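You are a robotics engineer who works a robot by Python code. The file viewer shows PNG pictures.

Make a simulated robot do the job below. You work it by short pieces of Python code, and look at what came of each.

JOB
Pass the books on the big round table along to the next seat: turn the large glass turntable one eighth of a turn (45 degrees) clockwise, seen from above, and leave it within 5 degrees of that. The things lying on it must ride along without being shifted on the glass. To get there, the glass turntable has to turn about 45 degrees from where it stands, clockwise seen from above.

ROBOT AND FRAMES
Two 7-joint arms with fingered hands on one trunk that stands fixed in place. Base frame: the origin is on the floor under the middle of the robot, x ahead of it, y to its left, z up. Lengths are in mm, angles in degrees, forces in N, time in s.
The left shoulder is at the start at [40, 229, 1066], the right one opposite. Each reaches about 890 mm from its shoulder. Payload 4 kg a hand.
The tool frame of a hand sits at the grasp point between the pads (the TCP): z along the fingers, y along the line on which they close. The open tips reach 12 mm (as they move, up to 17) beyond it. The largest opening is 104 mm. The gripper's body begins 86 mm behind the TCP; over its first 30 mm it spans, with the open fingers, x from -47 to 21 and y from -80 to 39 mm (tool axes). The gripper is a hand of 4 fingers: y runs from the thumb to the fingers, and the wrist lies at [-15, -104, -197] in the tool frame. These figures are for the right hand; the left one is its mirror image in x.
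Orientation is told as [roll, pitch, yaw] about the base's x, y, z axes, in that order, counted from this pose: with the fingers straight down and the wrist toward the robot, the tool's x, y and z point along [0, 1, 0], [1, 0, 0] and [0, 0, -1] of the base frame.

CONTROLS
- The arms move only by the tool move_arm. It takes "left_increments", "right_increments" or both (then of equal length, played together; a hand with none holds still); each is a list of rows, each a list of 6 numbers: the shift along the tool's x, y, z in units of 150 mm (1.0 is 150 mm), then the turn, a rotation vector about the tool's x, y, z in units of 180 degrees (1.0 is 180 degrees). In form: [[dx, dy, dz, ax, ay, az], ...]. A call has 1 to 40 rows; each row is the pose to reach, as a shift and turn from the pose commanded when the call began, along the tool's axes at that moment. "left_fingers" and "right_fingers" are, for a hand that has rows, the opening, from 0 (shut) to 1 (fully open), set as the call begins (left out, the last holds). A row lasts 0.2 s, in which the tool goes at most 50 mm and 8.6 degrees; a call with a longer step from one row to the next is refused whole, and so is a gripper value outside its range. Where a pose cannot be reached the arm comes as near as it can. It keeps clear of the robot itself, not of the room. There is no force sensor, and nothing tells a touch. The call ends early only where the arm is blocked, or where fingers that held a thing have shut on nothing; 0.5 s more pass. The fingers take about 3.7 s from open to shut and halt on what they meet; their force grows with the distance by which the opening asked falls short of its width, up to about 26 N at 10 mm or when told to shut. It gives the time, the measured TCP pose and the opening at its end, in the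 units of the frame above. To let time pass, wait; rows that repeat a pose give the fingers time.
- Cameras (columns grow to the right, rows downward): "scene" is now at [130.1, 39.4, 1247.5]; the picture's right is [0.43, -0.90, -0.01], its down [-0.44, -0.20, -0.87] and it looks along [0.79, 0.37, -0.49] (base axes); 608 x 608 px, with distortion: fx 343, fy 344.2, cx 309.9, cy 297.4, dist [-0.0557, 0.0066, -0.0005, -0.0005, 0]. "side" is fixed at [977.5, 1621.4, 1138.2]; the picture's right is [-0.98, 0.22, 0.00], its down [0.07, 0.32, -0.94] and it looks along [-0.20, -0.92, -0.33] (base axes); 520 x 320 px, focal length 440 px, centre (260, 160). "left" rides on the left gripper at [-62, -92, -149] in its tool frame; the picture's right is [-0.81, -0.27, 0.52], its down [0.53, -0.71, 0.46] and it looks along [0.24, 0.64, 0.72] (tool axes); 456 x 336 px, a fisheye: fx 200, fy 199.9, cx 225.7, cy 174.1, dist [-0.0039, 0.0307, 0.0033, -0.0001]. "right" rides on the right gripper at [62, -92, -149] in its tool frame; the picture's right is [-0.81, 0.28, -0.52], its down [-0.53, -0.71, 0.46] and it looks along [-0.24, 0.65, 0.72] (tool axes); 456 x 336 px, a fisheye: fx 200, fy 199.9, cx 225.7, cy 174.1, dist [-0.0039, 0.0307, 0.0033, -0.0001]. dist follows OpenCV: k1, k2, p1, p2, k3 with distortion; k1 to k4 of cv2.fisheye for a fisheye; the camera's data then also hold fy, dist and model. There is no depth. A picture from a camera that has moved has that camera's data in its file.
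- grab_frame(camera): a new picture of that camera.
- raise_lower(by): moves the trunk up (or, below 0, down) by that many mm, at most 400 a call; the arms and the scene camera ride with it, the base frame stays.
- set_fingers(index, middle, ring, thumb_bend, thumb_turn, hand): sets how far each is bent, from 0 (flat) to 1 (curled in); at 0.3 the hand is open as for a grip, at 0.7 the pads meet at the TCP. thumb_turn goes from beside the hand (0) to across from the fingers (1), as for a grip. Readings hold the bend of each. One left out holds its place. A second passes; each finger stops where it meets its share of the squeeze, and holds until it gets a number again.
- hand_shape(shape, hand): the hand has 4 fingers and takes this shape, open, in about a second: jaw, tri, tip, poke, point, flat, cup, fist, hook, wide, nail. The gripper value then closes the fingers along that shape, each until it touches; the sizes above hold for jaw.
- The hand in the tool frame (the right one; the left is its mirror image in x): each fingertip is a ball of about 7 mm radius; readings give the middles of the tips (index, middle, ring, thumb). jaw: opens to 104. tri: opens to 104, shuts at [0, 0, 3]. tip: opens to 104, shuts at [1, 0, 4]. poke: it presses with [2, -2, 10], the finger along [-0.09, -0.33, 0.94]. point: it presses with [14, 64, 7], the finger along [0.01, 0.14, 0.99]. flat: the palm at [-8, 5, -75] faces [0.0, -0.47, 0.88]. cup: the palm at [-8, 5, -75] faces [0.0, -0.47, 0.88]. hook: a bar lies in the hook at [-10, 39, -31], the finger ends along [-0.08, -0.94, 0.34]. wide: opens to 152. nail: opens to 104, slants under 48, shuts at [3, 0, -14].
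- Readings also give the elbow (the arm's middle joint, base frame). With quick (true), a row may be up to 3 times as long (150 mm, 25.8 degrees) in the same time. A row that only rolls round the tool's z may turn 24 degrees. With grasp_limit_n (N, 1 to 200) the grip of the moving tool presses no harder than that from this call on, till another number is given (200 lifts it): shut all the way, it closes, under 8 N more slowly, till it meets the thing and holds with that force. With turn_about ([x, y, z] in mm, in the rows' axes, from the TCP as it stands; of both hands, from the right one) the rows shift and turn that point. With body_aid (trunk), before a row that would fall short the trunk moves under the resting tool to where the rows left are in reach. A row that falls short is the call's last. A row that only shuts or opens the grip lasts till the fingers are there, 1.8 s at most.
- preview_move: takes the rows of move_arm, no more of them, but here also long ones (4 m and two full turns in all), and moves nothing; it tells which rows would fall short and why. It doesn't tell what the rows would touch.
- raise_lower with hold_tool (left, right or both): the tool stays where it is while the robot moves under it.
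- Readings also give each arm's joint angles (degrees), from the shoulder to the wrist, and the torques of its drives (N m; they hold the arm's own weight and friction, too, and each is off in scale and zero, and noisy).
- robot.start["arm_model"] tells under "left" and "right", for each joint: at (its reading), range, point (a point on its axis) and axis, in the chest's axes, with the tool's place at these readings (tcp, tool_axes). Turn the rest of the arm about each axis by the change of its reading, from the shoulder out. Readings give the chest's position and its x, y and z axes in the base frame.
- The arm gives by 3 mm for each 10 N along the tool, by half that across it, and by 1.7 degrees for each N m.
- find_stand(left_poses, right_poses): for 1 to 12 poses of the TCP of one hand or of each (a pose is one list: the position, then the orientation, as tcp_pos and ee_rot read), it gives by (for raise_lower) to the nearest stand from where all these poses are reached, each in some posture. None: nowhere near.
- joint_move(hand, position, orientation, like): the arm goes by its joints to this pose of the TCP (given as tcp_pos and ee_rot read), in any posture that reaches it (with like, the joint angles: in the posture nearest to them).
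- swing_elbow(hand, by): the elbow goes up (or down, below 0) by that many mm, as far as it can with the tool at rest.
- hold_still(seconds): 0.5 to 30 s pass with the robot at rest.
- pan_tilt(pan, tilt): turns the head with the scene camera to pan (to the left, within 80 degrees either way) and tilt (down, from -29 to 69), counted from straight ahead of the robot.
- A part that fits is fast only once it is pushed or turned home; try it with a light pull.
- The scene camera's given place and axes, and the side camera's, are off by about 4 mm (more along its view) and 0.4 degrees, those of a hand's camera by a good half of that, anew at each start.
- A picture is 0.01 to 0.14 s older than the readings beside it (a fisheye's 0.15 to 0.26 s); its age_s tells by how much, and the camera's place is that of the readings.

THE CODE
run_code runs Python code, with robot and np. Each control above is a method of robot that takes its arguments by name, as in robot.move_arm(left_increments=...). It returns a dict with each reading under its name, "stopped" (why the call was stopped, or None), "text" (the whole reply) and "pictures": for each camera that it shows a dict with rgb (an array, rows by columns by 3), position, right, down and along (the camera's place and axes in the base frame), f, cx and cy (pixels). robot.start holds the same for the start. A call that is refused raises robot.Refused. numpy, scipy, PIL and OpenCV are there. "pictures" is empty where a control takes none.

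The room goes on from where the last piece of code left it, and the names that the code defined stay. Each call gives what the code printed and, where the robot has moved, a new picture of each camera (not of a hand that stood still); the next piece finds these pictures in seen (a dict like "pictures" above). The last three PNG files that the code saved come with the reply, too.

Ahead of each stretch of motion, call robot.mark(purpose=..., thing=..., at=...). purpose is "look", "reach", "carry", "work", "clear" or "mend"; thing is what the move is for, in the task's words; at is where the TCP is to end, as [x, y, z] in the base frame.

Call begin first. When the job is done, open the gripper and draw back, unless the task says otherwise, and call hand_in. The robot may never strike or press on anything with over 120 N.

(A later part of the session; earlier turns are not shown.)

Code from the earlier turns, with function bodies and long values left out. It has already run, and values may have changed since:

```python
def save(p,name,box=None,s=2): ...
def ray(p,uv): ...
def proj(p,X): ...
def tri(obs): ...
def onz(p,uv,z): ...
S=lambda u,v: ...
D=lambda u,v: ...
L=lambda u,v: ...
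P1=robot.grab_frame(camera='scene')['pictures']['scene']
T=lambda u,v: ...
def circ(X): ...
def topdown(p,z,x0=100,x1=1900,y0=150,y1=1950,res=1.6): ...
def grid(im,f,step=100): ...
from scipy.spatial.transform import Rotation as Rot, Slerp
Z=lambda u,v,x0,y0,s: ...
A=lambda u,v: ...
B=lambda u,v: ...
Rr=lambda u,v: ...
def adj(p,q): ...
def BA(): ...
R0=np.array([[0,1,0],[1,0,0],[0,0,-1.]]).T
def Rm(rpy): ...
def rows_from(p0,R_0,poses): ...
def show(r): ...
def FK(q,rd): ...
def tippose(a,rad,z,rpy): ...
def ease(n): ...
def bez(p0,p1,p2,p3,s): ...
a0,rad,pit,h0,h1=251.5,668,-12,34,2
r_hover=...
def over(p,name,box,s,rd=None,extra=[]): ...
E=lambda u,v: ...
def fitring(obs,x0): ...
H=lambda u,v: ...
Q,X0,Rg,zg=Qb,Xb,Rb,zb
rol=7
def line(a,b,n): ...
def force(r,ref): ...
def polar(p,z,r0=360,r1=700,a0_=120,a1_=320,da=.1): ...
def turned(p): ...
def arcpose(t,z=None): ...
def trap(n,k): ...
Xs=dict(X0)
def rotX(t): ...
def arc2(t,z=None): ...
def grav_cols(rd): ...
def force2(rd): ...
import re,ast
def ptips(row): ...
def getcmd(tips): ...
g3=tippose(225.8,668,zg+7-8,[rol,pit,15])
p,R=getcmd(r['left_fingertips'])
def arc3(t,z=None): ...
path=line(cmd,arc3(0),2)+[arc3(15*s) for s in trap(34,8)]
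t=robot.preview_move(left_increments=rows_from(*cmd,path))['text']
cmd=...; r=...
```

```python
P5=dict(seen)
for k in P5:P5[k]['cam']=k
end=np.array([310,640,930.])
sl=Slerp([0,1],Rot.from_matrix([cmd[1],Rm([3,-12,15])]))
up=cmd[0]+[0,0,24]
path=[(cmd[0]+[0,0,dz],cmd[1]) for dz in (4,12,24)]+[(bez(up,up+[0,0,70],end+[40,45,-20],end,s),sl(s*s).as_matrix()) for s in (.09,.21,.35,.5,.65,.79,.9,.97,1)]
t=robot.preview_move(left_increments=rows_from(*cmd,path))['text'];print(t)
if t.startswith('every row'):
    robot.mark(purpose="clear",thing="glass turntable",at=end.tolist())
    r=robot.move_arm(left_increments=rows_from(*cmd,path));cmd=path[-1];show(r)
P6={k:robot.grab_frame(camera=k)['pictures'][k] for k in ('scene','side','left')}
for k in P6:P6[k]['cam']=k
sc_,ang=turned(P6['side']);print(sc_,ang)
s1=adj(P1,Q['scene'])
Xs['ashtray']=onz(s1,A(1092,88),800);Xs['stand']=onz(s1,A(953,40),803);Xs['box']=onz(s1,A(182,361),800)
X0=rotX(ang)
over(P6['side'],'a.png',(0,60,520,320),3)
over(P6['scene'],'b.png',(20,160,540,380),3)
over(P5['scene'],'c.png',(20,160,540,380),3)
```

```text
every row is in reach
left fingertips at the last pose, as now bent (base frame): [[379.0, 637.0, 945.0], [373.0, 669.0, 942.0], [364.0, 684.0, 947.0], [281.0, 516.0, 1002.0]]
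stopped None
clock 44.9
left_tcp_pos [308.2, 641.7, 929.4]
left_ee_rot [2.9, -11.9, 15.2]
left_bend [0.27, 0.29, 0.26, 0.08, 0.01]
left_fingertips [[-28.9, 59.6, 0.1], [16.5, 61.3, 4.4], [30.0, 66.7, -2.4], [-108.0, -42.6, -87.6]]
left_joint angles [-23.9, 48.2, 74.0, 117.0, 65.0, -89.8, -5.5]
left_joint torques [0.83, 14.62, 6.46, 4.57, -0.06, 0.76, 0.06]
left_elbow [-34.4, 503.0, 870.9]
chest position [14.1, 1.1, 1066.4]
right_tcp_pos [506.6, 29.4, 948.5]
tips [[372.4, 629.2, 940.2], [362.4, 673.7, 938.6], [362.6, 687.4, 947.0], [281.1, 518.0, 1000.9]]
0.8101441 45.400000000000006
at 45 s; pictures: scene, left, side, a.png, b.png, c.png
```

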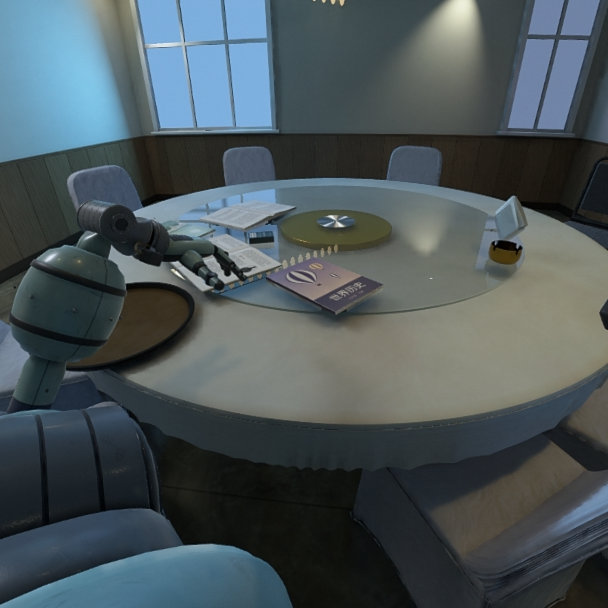

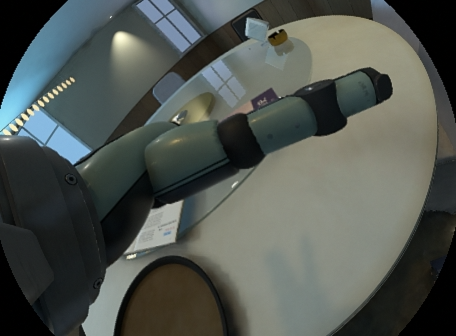

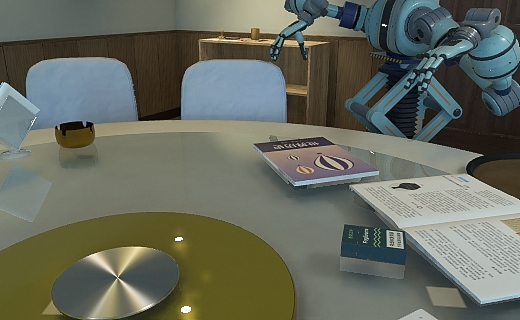

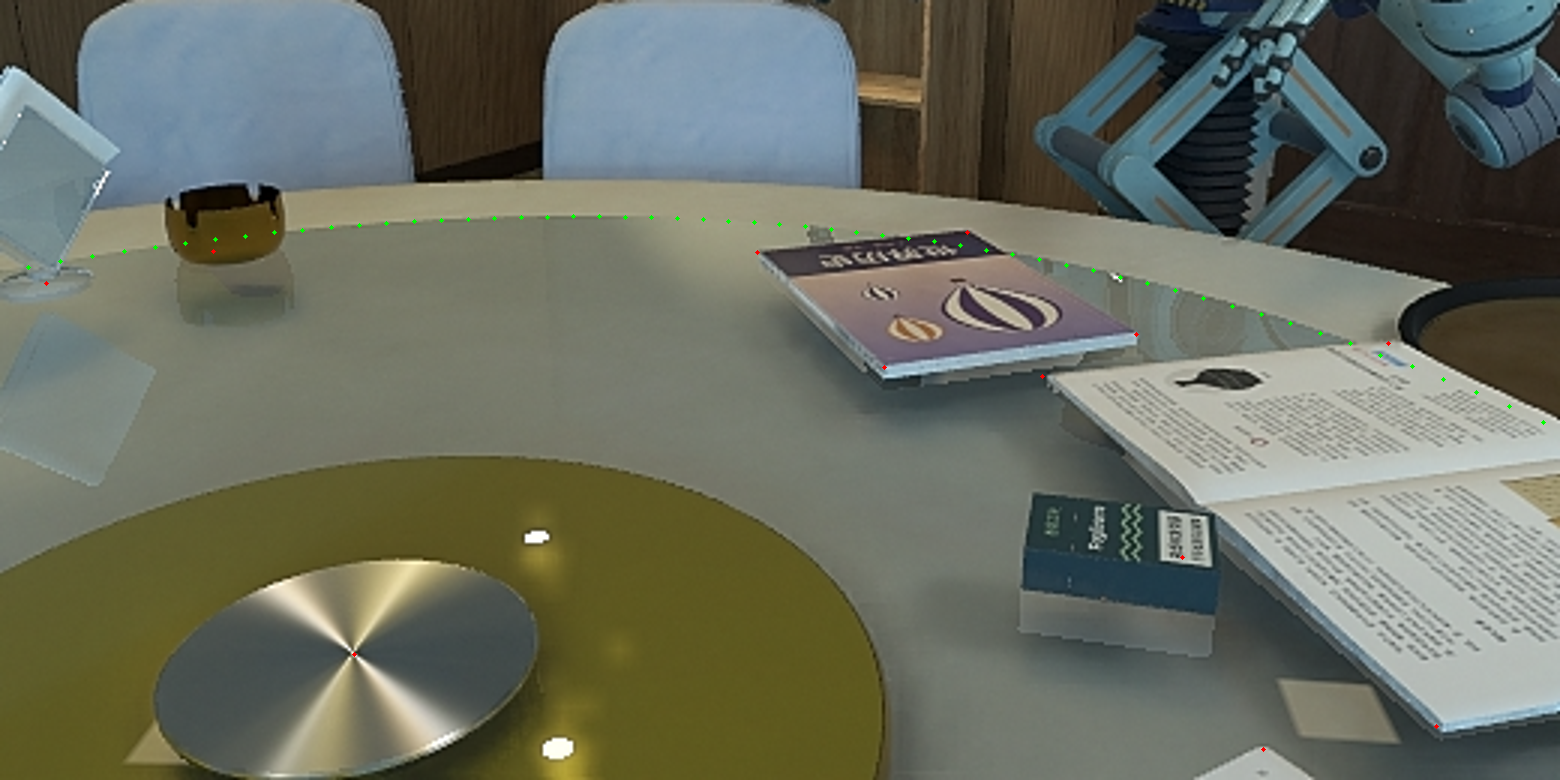

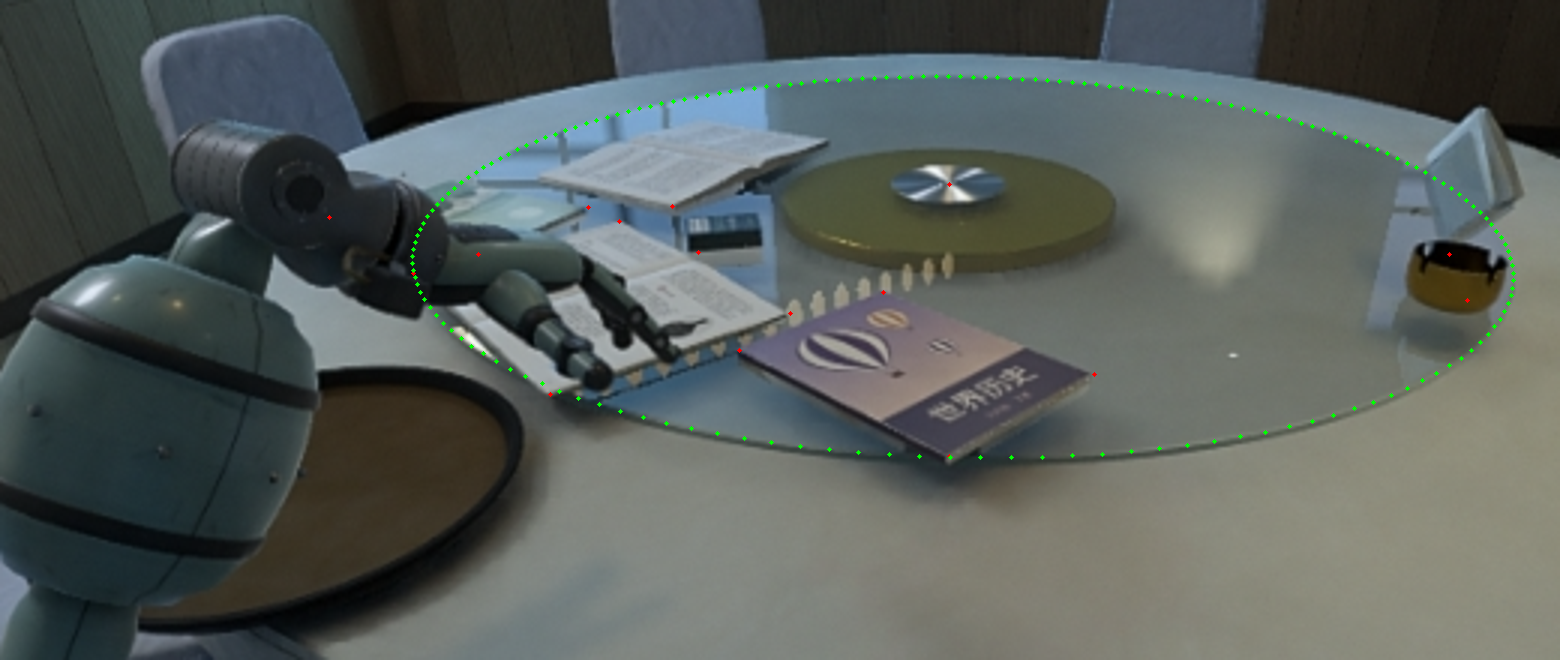

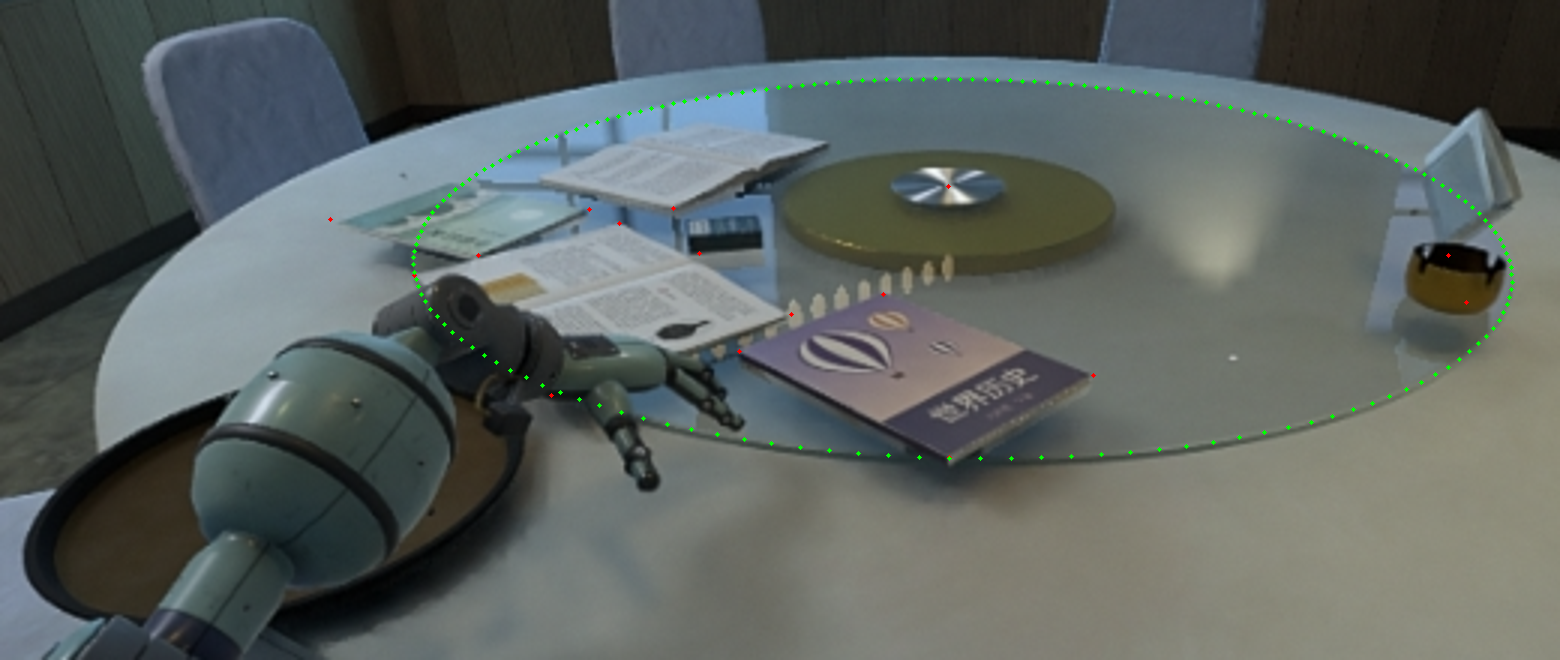

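Request:
hand_in()

```text
Handed in.
```

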